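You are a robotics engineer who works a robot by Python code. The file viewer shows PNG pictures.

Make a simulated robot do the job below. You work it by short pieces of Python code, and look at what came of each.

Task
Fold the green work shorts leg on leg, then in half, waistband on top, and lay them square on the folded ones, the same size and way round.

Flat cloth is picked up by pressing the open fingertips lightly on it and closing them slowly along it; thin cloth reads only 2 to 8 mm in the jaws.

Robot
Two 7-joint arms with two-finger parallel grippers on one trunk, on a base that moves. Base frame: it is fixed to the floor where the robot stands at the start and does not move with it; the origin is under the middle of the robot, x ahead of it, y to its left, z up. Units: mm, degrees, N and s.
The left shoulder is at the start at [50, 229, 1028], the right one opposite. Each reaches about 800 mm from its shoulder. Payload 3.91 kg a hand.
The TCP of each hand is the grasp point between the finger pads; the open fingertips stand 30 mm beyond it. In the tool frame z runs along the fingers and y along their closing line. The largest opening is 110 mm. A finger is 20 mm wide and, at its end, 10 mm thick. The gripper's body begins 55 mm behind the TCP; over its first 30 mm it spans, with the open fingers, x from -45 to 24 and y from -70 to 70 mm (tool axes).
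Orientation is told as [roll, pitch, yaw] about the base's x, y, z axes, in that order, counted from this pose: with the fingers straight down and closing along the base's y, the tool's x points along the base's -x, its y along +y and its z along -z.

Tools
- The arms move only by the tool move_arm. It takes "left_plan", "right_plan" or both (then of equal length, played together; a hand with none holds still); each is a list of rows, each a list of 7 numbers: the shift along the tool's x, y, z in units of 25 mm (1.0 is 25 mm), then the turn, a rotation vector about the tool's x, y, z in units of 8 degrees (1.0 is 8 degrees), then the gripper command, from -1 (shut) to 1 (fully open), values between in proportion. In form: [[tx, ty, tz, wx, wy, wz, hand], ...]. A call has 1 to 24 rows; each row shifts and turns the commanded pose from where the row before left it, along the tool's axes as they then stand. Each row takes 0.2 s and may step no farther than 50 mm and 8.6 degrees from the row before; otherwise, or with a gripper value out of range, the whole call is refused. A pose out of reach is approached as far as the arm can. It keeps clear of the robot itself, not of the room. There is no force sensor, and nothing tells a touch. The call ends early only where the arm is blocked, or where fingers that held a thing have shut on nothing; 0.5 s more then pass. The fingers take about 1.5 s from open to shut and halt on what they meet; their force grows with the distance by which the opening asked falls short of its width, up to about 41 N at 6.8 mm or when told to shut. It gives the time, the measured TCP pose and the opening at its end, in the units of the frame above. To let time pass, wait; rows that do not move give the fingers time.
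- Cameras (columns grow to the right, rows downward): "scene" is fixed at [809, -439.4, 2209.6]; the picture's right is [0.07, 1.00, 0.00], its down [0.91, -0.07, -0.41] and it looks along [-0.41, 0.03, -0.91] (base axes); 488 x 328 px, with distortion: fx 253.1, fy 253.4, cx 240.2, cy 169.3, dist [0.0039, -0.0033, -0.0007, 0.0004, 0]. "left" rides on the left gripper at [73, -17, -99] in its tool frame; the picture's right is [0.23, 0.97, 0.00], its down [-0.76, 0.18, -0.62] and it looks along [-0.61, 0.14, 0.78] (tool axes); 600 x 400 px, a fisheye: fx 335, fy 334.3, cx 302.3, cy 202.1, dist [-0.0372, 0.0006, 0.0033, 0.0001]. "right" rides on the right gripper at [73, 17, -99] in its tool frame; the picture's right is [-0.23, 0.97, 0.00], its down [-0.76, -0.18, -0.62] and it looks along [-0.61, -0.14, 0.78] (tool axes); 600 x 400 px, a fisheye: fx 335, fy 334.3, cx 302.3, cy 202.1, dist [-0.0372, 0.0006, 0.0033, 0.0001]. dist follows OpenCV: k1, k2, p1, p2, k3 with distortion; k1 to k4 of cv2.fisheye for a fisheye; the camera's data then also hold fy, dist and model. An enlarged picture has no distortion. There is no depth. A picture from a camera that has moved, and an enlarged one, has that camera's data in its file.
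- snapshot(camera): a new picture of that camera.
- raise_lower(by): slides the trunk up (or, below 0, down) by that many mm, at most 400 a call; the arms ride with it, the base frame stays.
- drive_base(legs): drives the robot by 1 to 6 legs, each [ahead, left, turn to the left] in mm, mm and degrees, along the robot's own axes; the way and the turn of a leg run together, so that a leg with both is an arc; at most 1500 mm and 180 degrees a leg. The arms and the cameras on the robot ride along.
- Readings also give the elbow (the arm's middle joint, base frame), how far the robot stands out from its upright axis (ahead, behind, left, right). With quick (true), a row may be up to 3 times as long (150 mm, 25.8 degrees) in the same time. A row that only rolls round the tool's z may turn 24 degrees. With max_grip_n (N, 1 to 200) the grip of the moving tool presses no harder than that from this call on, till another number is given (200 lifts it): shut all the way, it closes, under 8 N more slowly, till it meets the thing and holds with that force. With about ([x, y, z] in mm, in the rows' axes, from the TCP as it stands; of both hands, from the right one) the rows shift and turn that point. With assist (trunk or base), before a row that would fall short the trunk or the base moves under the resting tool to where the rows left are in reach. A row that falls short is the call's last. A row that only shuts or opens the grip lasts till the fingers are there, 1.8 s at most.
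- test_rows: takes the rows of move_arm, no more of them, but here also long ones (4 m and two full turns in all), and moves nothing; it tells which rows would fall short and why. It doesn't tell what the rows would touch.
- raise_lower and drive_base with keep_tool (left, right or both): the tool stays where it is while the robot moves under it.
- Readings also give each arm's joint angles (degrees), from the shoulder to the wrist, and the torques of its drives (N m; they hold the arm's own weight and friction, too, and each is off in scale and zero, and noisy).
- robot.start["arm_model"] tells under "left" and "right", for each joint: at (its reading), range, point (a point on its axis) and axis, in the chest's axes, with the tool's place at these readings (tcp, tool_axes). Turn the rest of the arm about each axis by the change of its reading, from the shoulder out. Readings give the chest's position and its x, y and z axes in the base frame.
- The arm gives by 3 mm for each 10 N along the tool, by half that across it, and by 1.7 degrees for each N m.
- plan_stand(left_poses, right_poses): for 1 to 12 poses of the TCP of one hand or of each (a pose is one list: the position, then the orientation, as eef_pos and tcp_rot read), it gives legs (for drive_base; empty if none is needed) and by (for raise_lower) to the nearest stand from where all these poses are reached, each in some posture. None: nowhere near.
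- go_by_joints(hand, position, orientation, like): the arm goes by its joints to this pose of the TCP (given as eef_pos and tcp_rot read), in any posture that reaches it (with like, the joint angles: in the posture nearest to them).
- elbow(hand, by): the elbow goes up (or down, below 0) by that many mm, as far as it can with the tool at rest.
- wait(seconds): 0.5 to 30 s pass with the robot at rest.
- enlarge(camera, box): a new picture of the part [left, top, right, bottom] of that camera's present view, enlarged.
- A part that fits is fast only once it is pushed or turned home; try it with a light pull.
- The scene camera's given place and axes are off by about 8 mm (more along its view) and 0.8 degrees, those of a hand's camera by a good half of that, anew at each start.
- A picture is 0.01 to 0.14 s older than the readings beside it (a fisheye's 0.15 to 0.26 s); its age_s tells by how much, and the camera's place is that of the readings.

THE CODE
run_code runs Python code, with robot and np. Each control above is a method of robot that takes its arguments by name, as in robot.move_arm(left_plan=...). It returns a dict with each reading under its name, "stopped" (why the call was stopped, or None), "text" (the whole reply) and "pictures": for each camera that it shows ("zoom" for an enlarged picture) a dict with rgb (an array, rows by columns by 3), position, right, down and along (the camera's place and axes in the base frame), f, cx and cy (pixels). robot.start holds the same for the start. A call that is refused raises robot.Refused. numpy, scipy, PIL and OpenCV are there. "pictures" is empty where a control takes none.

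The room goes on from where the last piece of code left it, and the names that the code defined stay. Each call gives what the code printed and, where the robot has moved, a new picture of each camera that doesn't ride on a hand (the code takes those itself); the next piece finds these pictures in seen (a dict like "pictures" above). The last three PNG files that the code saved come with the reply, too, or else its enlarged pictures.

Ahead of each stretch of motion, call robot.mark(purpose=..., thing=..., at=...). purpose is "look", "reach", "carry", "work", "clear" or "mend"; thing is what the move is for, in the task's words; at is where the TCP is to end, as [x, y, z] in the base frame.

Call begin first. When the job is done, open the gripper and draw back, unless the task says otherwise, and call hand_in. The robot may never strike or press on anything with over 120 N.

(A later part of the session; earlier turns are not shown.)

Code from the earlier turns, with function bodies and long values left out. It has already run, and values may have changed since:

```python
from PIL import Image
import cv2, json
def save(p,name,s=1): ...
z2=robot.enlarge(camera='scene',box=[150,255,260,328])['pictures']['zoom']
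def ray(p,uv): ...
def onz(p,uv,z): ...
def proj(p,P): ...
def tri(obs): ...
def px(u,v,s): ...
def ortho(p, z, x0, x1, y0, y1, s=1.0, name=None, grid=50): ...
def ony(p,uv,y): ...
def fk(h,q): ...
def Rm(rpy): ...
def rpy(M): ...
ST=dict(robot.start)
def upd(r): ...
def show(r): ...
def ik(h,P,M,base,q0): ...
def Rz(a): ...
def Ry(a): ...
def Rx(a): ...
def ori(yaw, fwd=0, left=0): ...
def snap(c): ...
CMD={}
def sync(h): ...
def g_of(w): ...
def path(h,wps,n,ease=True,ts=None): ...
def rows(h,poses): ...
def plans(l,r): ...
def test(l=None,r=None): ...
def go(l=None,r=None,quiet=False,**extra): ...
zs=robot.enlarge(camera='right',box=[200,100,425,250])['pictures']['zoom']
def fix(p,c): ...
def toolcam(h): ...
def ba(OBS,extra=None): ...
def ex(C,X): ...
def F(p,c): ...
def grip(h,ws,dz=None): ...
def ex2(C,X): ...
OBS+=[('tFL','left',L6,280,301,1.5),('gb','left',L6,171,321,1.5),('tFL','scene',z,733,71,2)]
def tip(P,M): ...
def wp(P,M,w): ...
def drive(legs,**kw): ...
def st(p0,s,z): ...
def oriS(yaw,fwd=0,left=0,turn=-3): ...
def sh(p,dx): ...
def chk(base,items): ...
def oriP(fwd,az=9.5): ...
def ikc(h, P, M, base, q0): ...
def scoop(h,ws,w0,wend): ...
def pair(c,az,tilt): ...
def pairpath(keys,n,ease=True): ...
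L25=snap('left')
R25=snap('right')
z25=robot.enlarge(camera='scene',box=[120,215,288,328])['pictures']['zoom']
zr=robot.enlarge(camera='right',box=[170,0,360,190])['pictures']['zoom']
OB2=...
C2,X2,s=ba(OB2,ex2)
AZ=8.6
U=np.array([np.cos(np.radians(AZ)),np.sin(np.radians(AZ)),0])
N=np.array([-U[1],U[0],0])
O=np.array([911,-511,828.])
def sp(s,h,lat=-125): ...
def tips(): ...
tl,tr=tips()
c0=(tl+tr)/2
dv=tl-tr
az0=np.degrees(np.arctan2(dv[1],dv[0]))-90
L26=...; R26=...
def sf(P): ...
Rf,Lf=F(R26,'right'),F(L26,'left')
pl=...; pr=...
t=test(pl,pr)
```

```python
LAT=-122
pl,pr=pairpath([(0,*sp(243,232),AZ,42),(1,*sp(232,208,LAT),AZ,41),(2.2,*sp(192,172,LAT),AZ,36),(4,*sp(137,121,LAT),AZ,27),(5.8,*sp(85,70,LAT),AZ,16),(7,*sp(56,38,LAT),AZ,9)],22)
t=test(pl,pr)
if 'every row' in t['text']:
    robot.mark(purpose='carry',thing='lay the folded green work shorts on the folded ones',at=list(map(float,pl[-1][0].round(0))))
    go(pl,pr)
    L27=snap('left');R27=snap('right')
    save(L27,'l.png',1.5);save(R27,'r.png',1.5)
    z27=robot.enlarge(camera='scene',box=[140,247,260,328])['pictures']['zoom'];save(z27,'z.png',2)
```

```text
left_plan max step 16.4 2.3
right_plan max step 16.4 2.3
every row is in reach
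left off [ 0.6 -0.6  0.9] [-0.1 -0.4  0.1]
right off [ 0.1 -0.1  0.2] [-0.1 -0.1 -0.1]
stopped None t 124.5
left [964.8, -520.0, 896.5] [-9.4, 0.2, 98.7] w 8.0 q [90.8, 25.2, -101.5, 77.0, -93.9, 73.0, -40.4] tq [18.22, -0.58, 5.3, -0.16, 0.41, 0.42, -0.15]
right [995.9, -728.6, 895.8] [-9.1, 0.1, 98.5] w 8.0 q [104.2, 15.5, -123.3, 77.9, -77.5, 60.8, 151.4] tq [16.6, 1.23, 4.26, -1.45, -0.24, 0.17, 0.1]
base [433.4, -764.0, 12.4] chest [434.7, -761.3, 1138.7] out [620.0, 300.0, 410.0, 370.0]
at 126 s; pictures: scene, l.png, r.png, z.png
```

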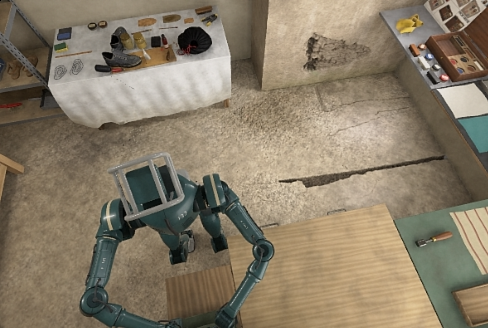

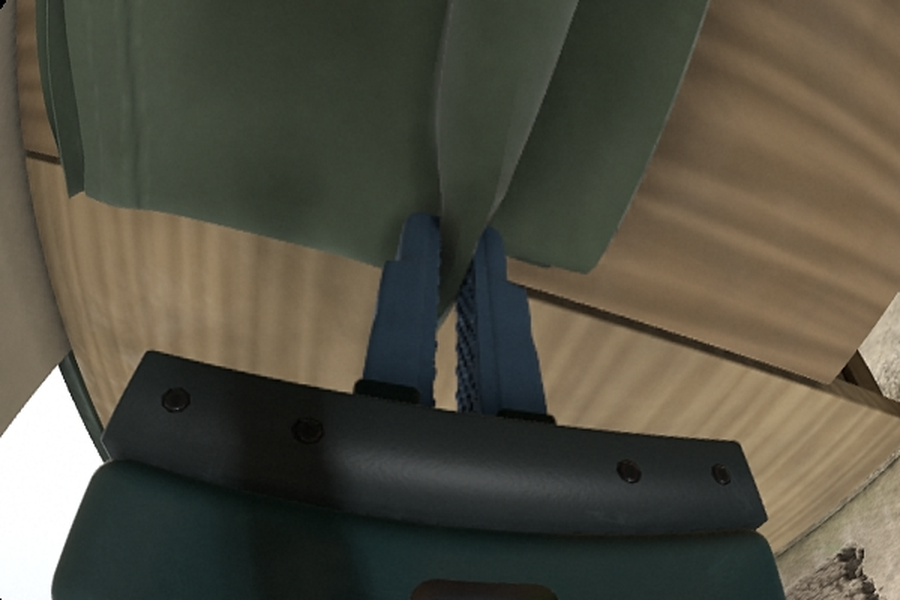

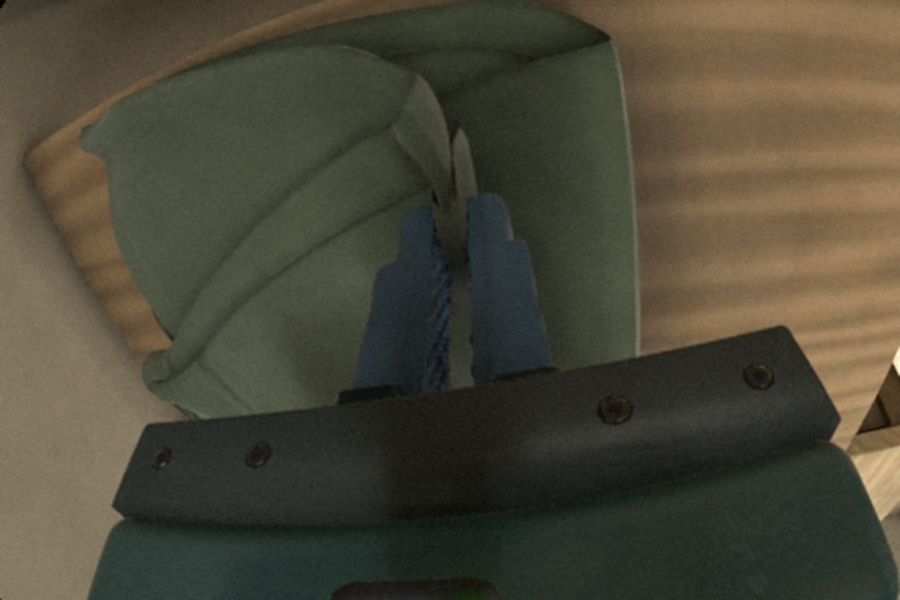

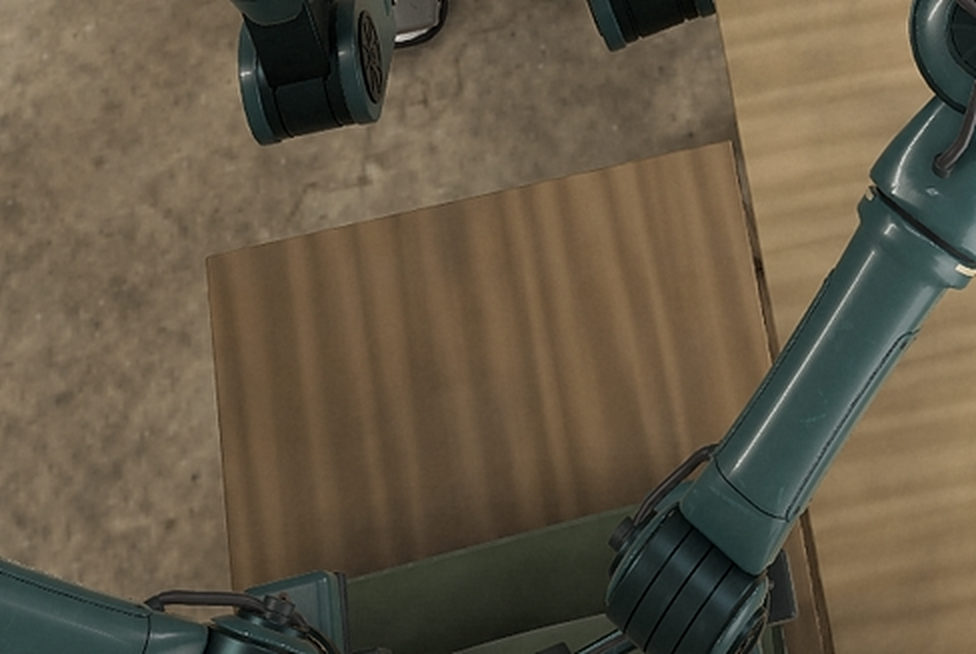

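```python
def orthoS(p,z,name,s=2.2,s0=-40,s1=330,l0=-380,l1=70):
    ss=np.arange(s1,s0,-1/s);ls=np.arange(l1,l0,-1/s);Lg,Sg=np.meshgrid(ls,ss)
    P=O+Sg.reshape(-1,1)*U+Lg.reshape(-1,1)*N;P[:,2]=z
    uv=proj(p,P).astype(np.float32)
    im=np.ascontiguousarray(cv2.remap(p['rgb'],uv[:,0].reshape(Sg.shape),uv[:,1].reshape(Sg.shape),cv2.INTER_CUBIC))
    im=np.clip(im.astype(float)*1.35,0,255).astype(np.uint8)
    ref=[(0,2),(265,5),(268,-180),(228,-184),(200,-208),(201,-278),(192,-306),(40,-292),(0,-271),(0,2)]
    pts=np.array([[(l1-l)*s,(s1-a)*s] for a,l in ref]).astype(np.int32)
    cv2.polylines(im,[pts],False,(255,60,60),1)
    for a in range(0,s1,50): cv2.putText(im,str(a),(2,int((s1-a)*s)+4),0,.45,(255,255,0),1);cv2.line(im,(32,int((s1-a)*s)),(42,int((s1-a)*s)),(255,255,0),1)
    for l in range(50,l0,-50): cv2.putText(im,str(l),(int((l1-l)*s)+2,22),0,.45,(255,255,0),1);cv2.line(im,(int((l1-l)*s),0),(int((l1-l)*s),10),(255,255,0),1)
    Image.fromarray(im).save(name)
Rf,Lf=F(R27,'right'),F(L27,'left')
orthoS(Lf,845,'o1.png');orthoS(Rf,838,'o2.png')
print('pile near L',sf(onz(Lf,px(590,272,1.5),826)),'near R',sf(onz(Rf,px(612,38,1.5),826)))
for zz in(838,848,858): print(zz,'waistL',sf(onz(Lf,px(70,198,1.5),zz)),sf(onz(Lf,px(85,195,1.5),zz)),'waistR',sf(onz(Rf,px(145,385,1.5),zz)),'hem',sf(onz(Rf,px(82,145,1.5),zz)),sf(onz(Rf,px(112,215,1.5),zz)))
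```

```text
pile near L [-0. -2. -2.] near R [   1. -272.   -2.]
838 waistL [266.  28.  10.] [251.  24.  10.] waistR [ 319. -123.   10.] hem [ 234. -292.   10.] [ 238. -251.   10.]
848 waistL [253.  20.  20.] [239.  16.  20.] waistR [ 300. -134.   20.] hem [ 220. -293.   20.] [ 223. -254.   20.]
858 waistL [240.  13.  30.] [227.   8.  30.] waistR [ 280. -146.   30.] hem [ 206. -293.   30.] [ 209. -258.   30.]
at 126 s; pictures: o1.png, o2.png
```

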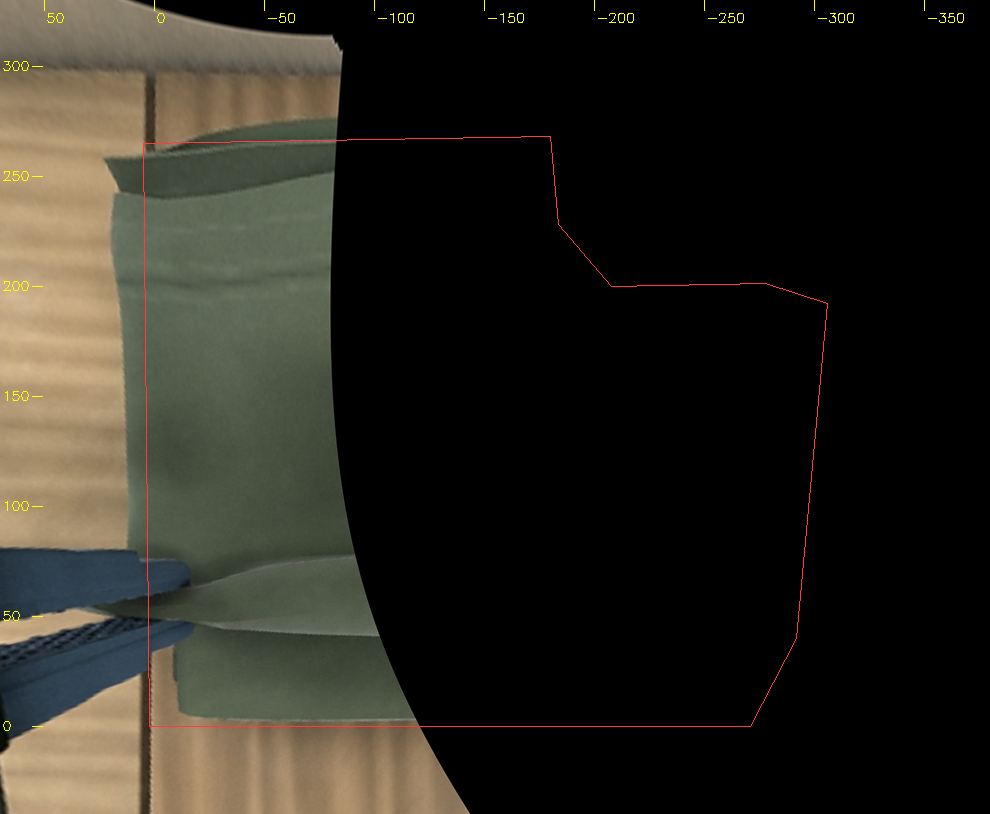

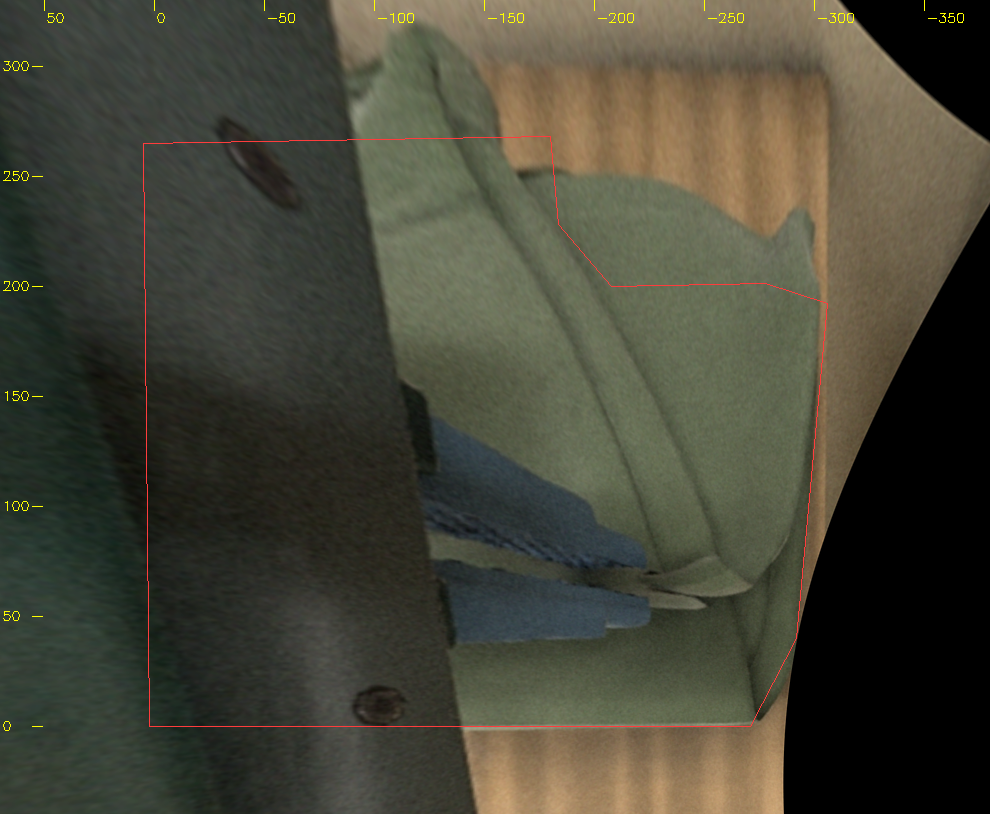

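```python
LAT=-127
pl,pr=pairpath([(0,*sp(56,38,-122),AZ,9),(1,*sp(44,28,-125),AZ,9),(2,*sp(38,21,LAT),AZ,9)],5)
t=test(pl,pr)
if 'every row' in t['text']:
    robot.mark(purpose='carry',thing='set the fold of the green work shorts down on the folded ones',at=list(map(float,pl[-1][0].round(0))))
    go(pl,pr)
    steps=[(16,34,21),(26,29,21),(36,24,21.5),(46,19,22),(56,14,22.5),(66,9,23),(66,9,23.01)]
    pl=[];pr=[]
    for w,s_,h_ in steps:
        a,b=pair(sp(s_,h_,LAT),AZ,9);pl.append((a[0],a[1],w));pr.append((b[0],b[1],w))
    t=test(pl,pr)
    if 'every row' in t['text']:
        robot.mark(purpose='clear',thing='let go of the folded green work shorts',at=list(map(float,pl[-1][0].round(0))))
        go(pl,pr)
    L28=snap('left');R28=snap('right')
    save(L28,'l.png',1.5);save(R28,'r.png',1.5)
```

```text
left_plan max step 6.9 0.0
right_plan max step 6.9 0.0
every row is in reach
left off [ 2.1 -0.2  4.5] [ 0.1 -1.   0.1]
right off [0.5 0.3 1.5] [ 0.  -0.3 -0.2]
stopped None t 130.6
left [949.2, -527.3, 883.1] [-10.0, 0.1, 98.7] w 8.7 q [89.9, 26.6, -102.5, 81.9, -96.4, 71.4, -36.3] tq [13.72, -0.72, 3.47, 0.74, 1.52, 0.46, -0.15]
right [979.2, -735.8, 880.1] [-9.3, 0.0, 98.4] w 8.2 q [104.9, 16.5, -126.3, 83.1, -79.2, 57.2, 155.6] tq [15.55, 0.94, 3.41, -0.73, -0.05, 0.53, 0.07]
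base [433.4, -764.0, 12.4] chest [434.5, -761.3, 1138.8] out [600.0, 300.0, 420.0, 380.0]
left_plan max step 5.0 0.0
right_plan max step 5.0 0.0
every row is in reach
left off [-0.1 -0.6  0.1] [ 0.  -0.3  0.2]
right off [-0.9 -0.9  0.1] [ 0.1  0.  -0.2]
stopped None t 132.7
left [918.3, -532.0, 880.7] [-9.3, 0.0, 98.8] w 66.5 q [90.4, 29.9, -103.2, 90.3, -97.9, 72.0, -31.0] tq [18.83, -0.99, 7.07, -0.54, -0.03, -0.16, -0.12]
right [949.2, -741.3, 880.7] [-9.0, -0.1, 98.4] w 66.0 q [107.3, 18.3, -127.3, 91.3, -81.6, 56.0, 161.7] tq [15.73, 0.69, 5.14, -1.95, -0.09, 0.16, -0.05]
base [433.4, -764.1, 12.4] chest [434.8, -761.3, 1138.7] out [570.0, 300.0, 440.0, 380.0]
at 133 s; pictures: scene, l.png, r.png
```

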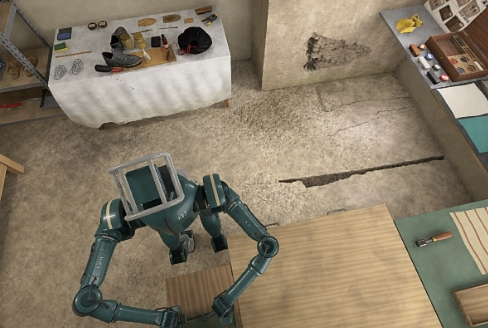

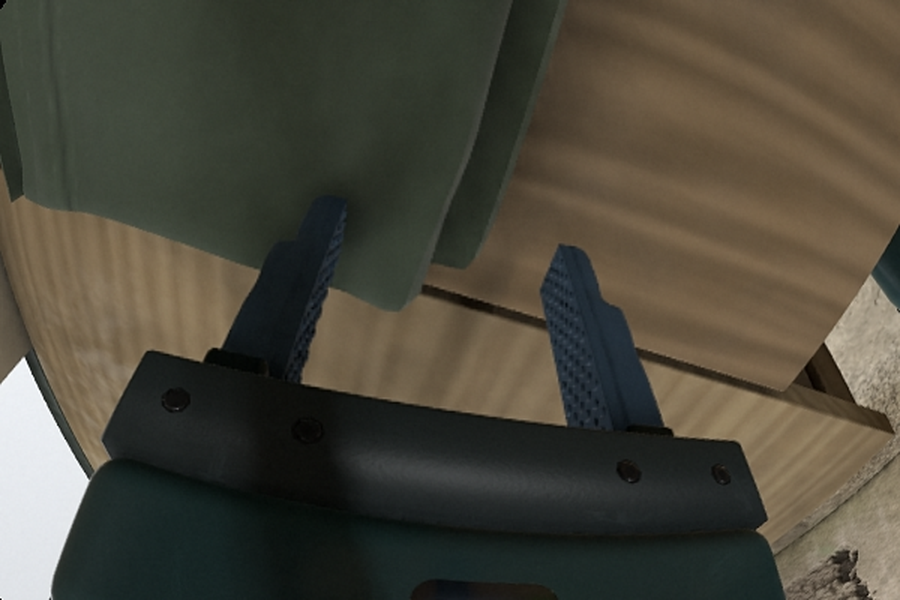

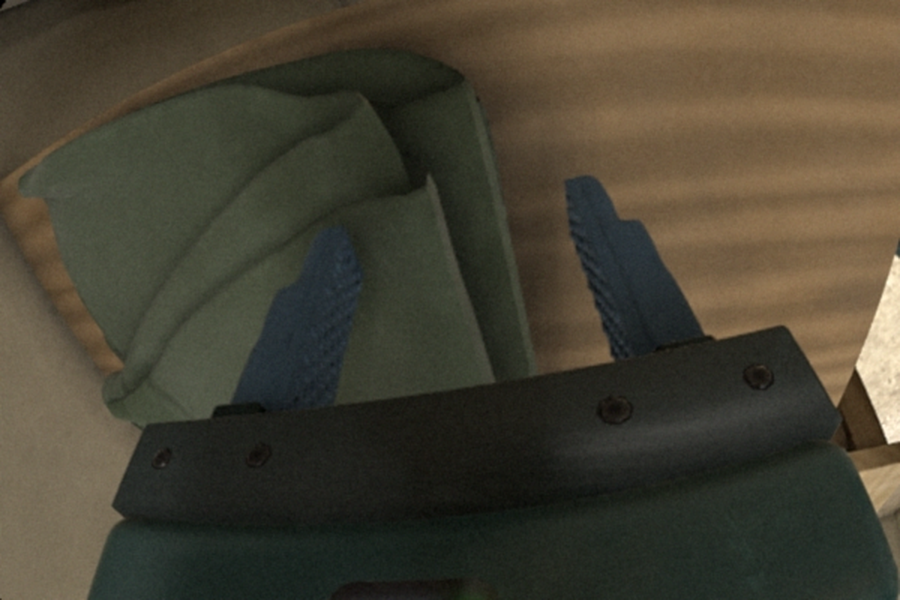

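```python
print(ST['left_eef_pos'],ST['right_eef_pos'],CMD['left'][0].round(1),CMD['right'][0].round(1))
Mv=Rz(AZ)@ori(90,9);Mu=Rz(AZ)@ori(90,15)
pl=path('left',[wp(sp(7,65,-21),Mv,80),wp(sp(0,215,-15),Mu,110)],12,ts=[1,3.2])
pr=path('right',[wp(sp(7,65,-233),Mv,80),wp(sp(10,260,-285),Mu,110)],12,ts=[1,3.2])
t=test(pl,pr)
if 'every row' in t['text']:
    robot.mark(purpose='clear',thing='draw back from the folded green work shorts',at=list(map(float,pl[-1][0].round(0))))
    go(pl,pr)
    L29=snap('left');R29=snap('right')
    save(L29,'l.png',1.5);save(R29,'r.png',1.5)
    z29=robot.enlarge(camera='scene',box=[155,268,245,328])['pictures']['zoom'];save(z29,'z.png',2)
```

```text
[918.3, -532.0, 880.7] [949.2, -741.3, 880.7] [ 918.4 -531.4  880.6] [ 950.1 -740.4  880.6]
left_plan max step 21.2 0.9
right_plan max step 29.6 0.9
every row is in reach
left off [ 0.  -0.3  0.4] [ 0.  -0.1  0.1]
right off [-0.  -1.2  0.7] [-0.1 -0.1  0.1]
stopped None t 135.9
left [905.6, -527.3, 1072.4] [-15.1, 0.0, 98.7] w 110.0 q [108.7, 34.1, -93.7, 96.0, -86.7, 87.1, -31.7] tq [17.6, -1.33, 6.78, -1.13, -0.28, -0.24, -0.12]
right [955.8, -793.7, 1117.7] [-15.1, 0.1, 98.7] w 110.0 q [131.7, 30.6, -117.3, 94.6, -68.3, 77.1, 149.4] tq [13.52, -1.11, 4.86, -2.98, -0.28, 0.05, 0.04]
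base [433.3, -764.1, 12.4] chest [435.0, -761.3, 1139.4] out [580.0, 300.0, 450.0, 440.0]
at 136 s; pictures: scene, l.png, r.png, z.png
```

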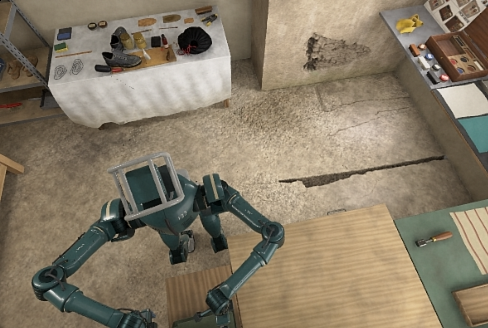

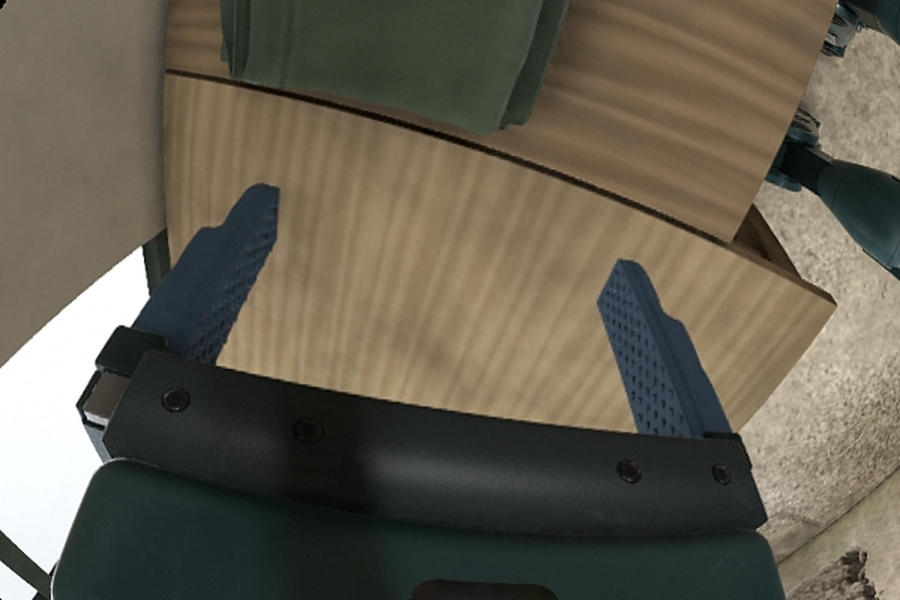

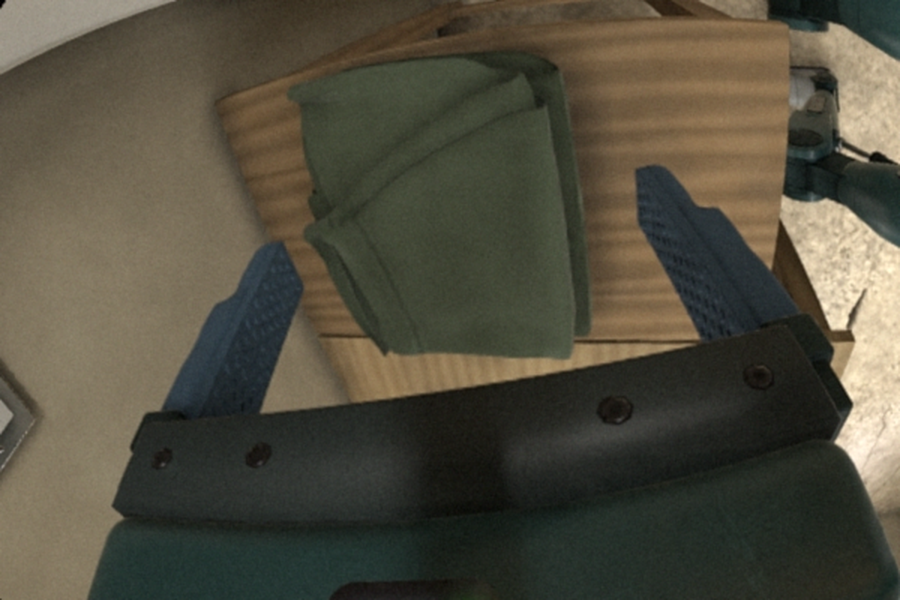

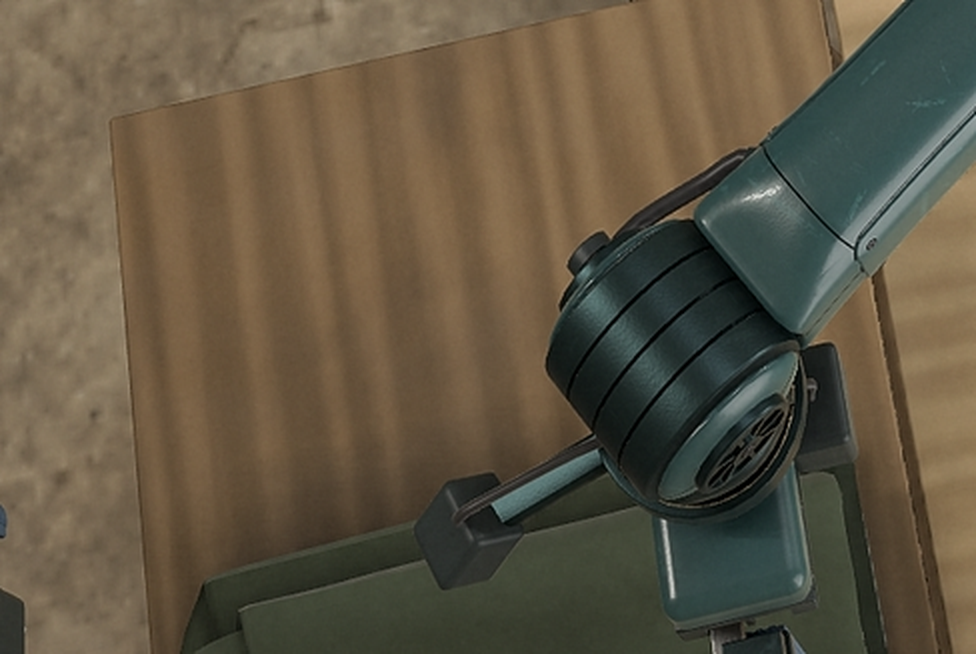

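```python
zr=robot.enlarge(camera='right',box=[175,20,410,255])['pictures']['zoom']
Image.fromarray(np.clip(zr['rgb'].astype(float)*1.5,0,255).astype(np.uint8)).resize((1000,1000),Image.LANCZOS).save('zr.png')
zl=robot.enlarge(camera='left',box=[135,0,395,110])['pictures']['zoom']
Image.fromarray(np.clip(zl['rgb'].astype(float)*1.5,0,255).astype(np.uint8)).resize((1000,int(1000*zl['rgb'].shape[0]/zl['rgb'].shape[1])),Image.LANCZOS).save('zl.png')
Rf,Lf=F(R29,'right'),F(L29,'left')
orthoS(F(zr,'right'),848,'o1.png')
def T(n,*o):
    P,e=tri(list(o));print(n,sf(P),e)
T('fold L',(Lf,px(497,132,1.5)),(Rf,px(570,358,1.5)),(F(L28,'left'),px(403,310,1.5)))
T('waist L',(Lf,px(232,78,1.5)),(Rf,px(384,355,1.5)),(F(L28,'left'),px(12,202,1.5)))
T('fold R outer',(Rf,px(546,106,1.5)),(F(R28,'right'),px(430,174,1.5)),(F(z29,'scene'),px(238,609,2)))
T('fold R inner',(Rf,px(521,73,1.5)),(F(R28,'right'),px(358,92,1.5)))
T('waist R',(Rf,px(305,235,1.5)),(F(R28,'right'),px(104,400,1.5)))
T('hem R',(Rf,px(289,94,1.5)),(F(R28,'right'),px(20,185,1.5)))
T('pile near R',(Rf,px(558,68,1.5)),(F(R28,'right'),px(468,80,1.5)),(F(z29,'scene'),px(205,582,2)))
print('pile near R before',sf(onz(F(z2,'scene'),px(213,595,2),827)),'now',sf(onz(F(z29,'scene'),px(205,582,2),827)))
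```

```text
fold L [17. -3. 40.] [3.1, 3.2, 3.2]
waist L [230.  11.  30.] [1.7, 3.9, 2.3]
fold R outer [  13. -251.   23.] [3.2, 2.4, 1.1]
fold R inner [  30. -276.   13.] [3.0, 3.0]
waist R [ 266. -153.   32.] [0.1, 0.1]
hem R [ 237. -296.   11.] [2.8, 2.8]
pile near R [   2. -271.   -5.] [2.6, 1.6, 1.0]
pile near R before [   1. -270.   -1.] now [   1. -270.   -1.]
at 136 s; pictures: zr.png, zl.png, o1.png
```

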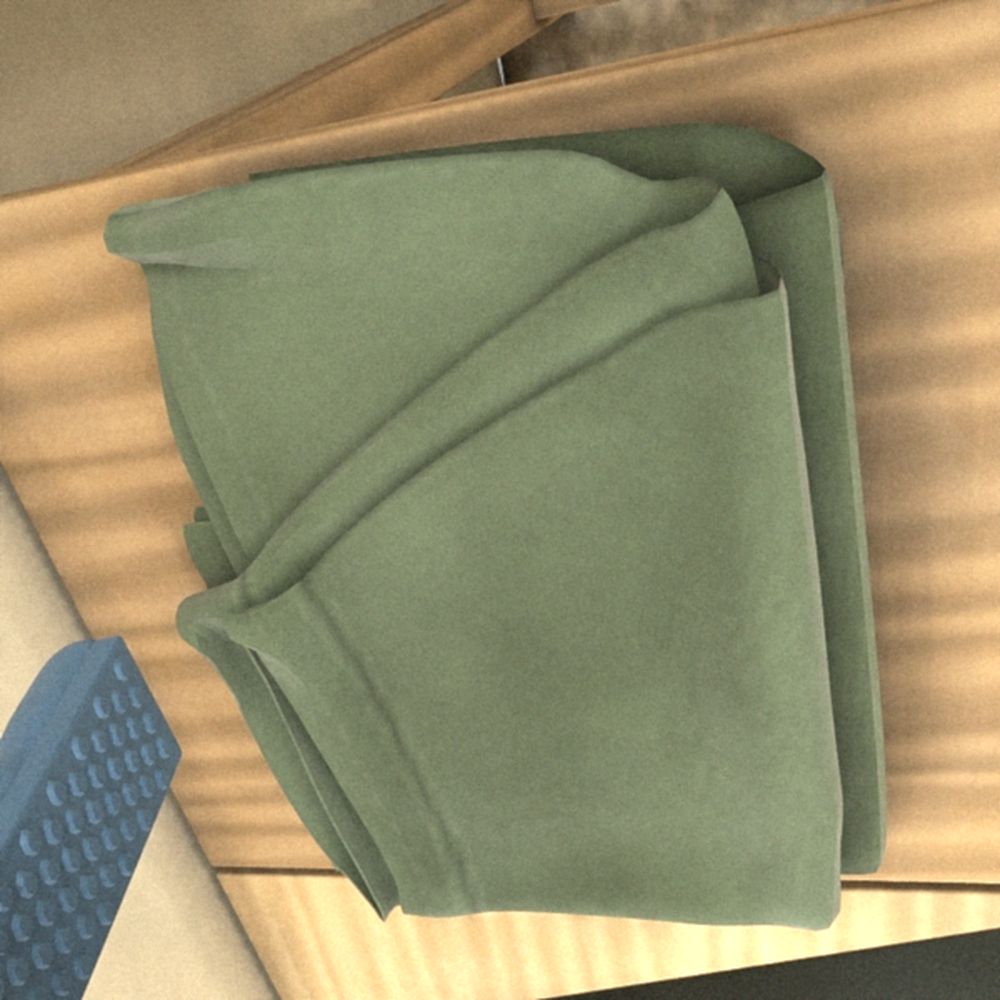

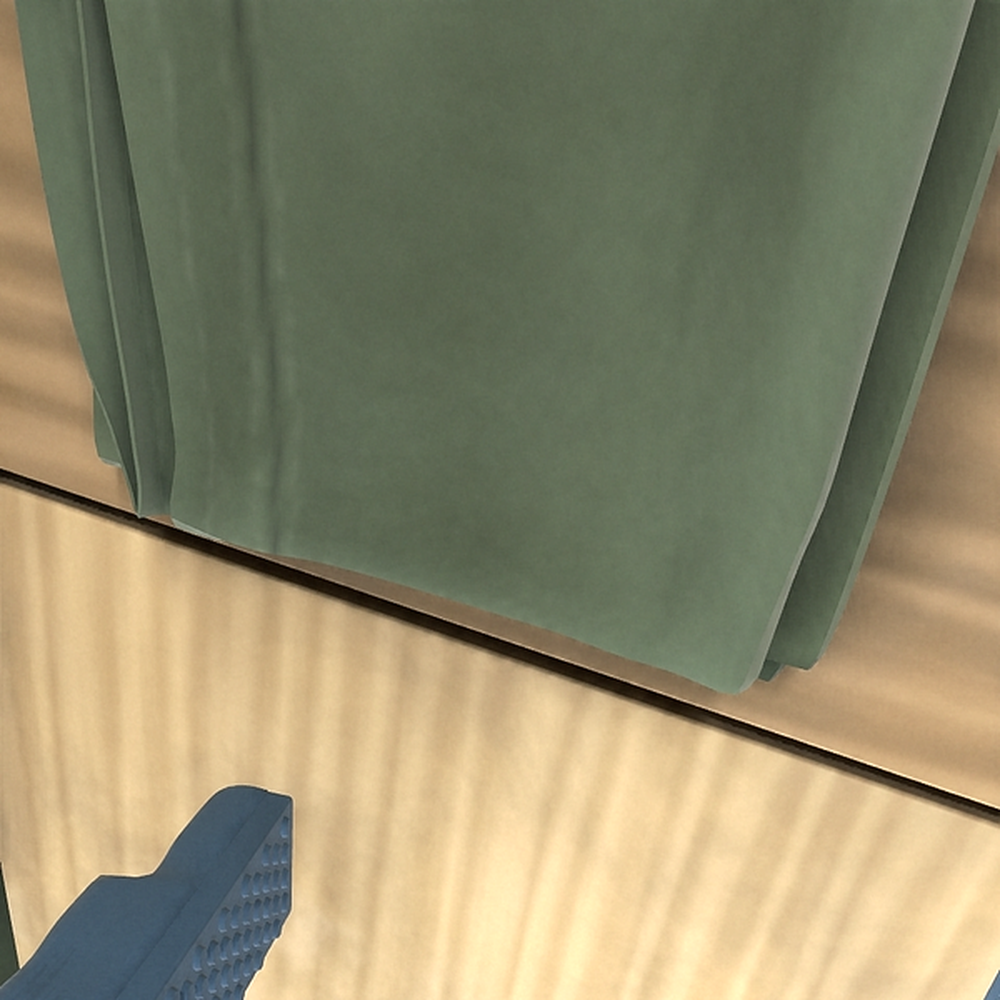

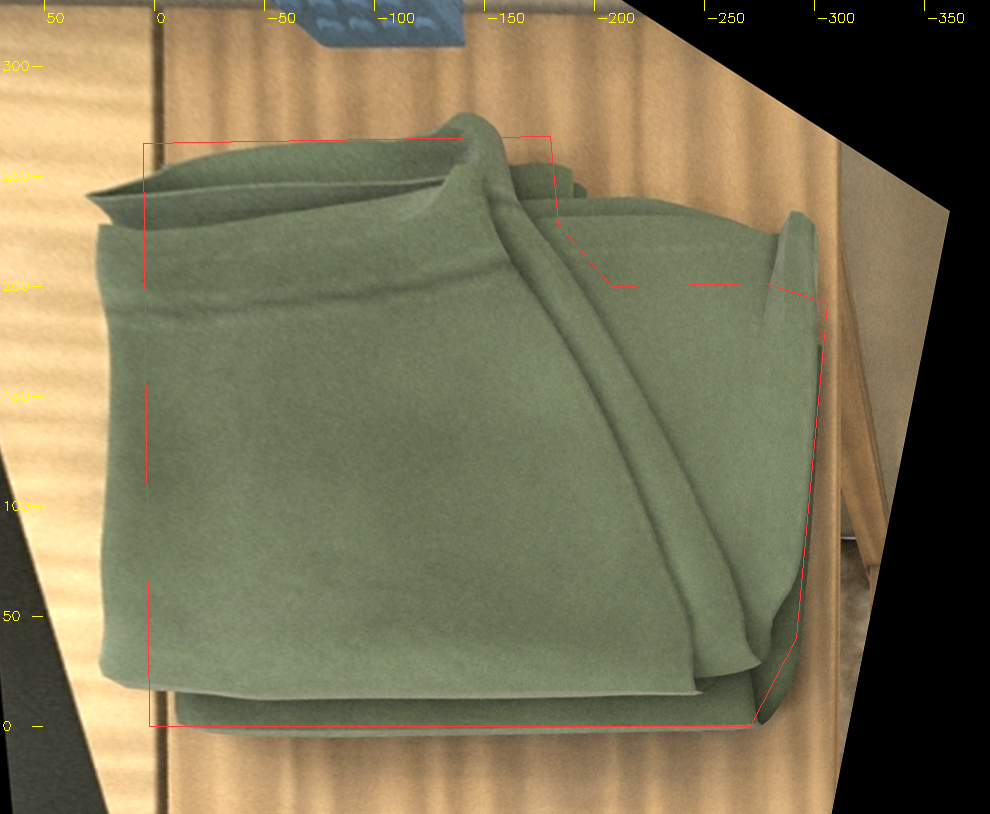

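Request:
hand_in()

```text
Handed in.
```

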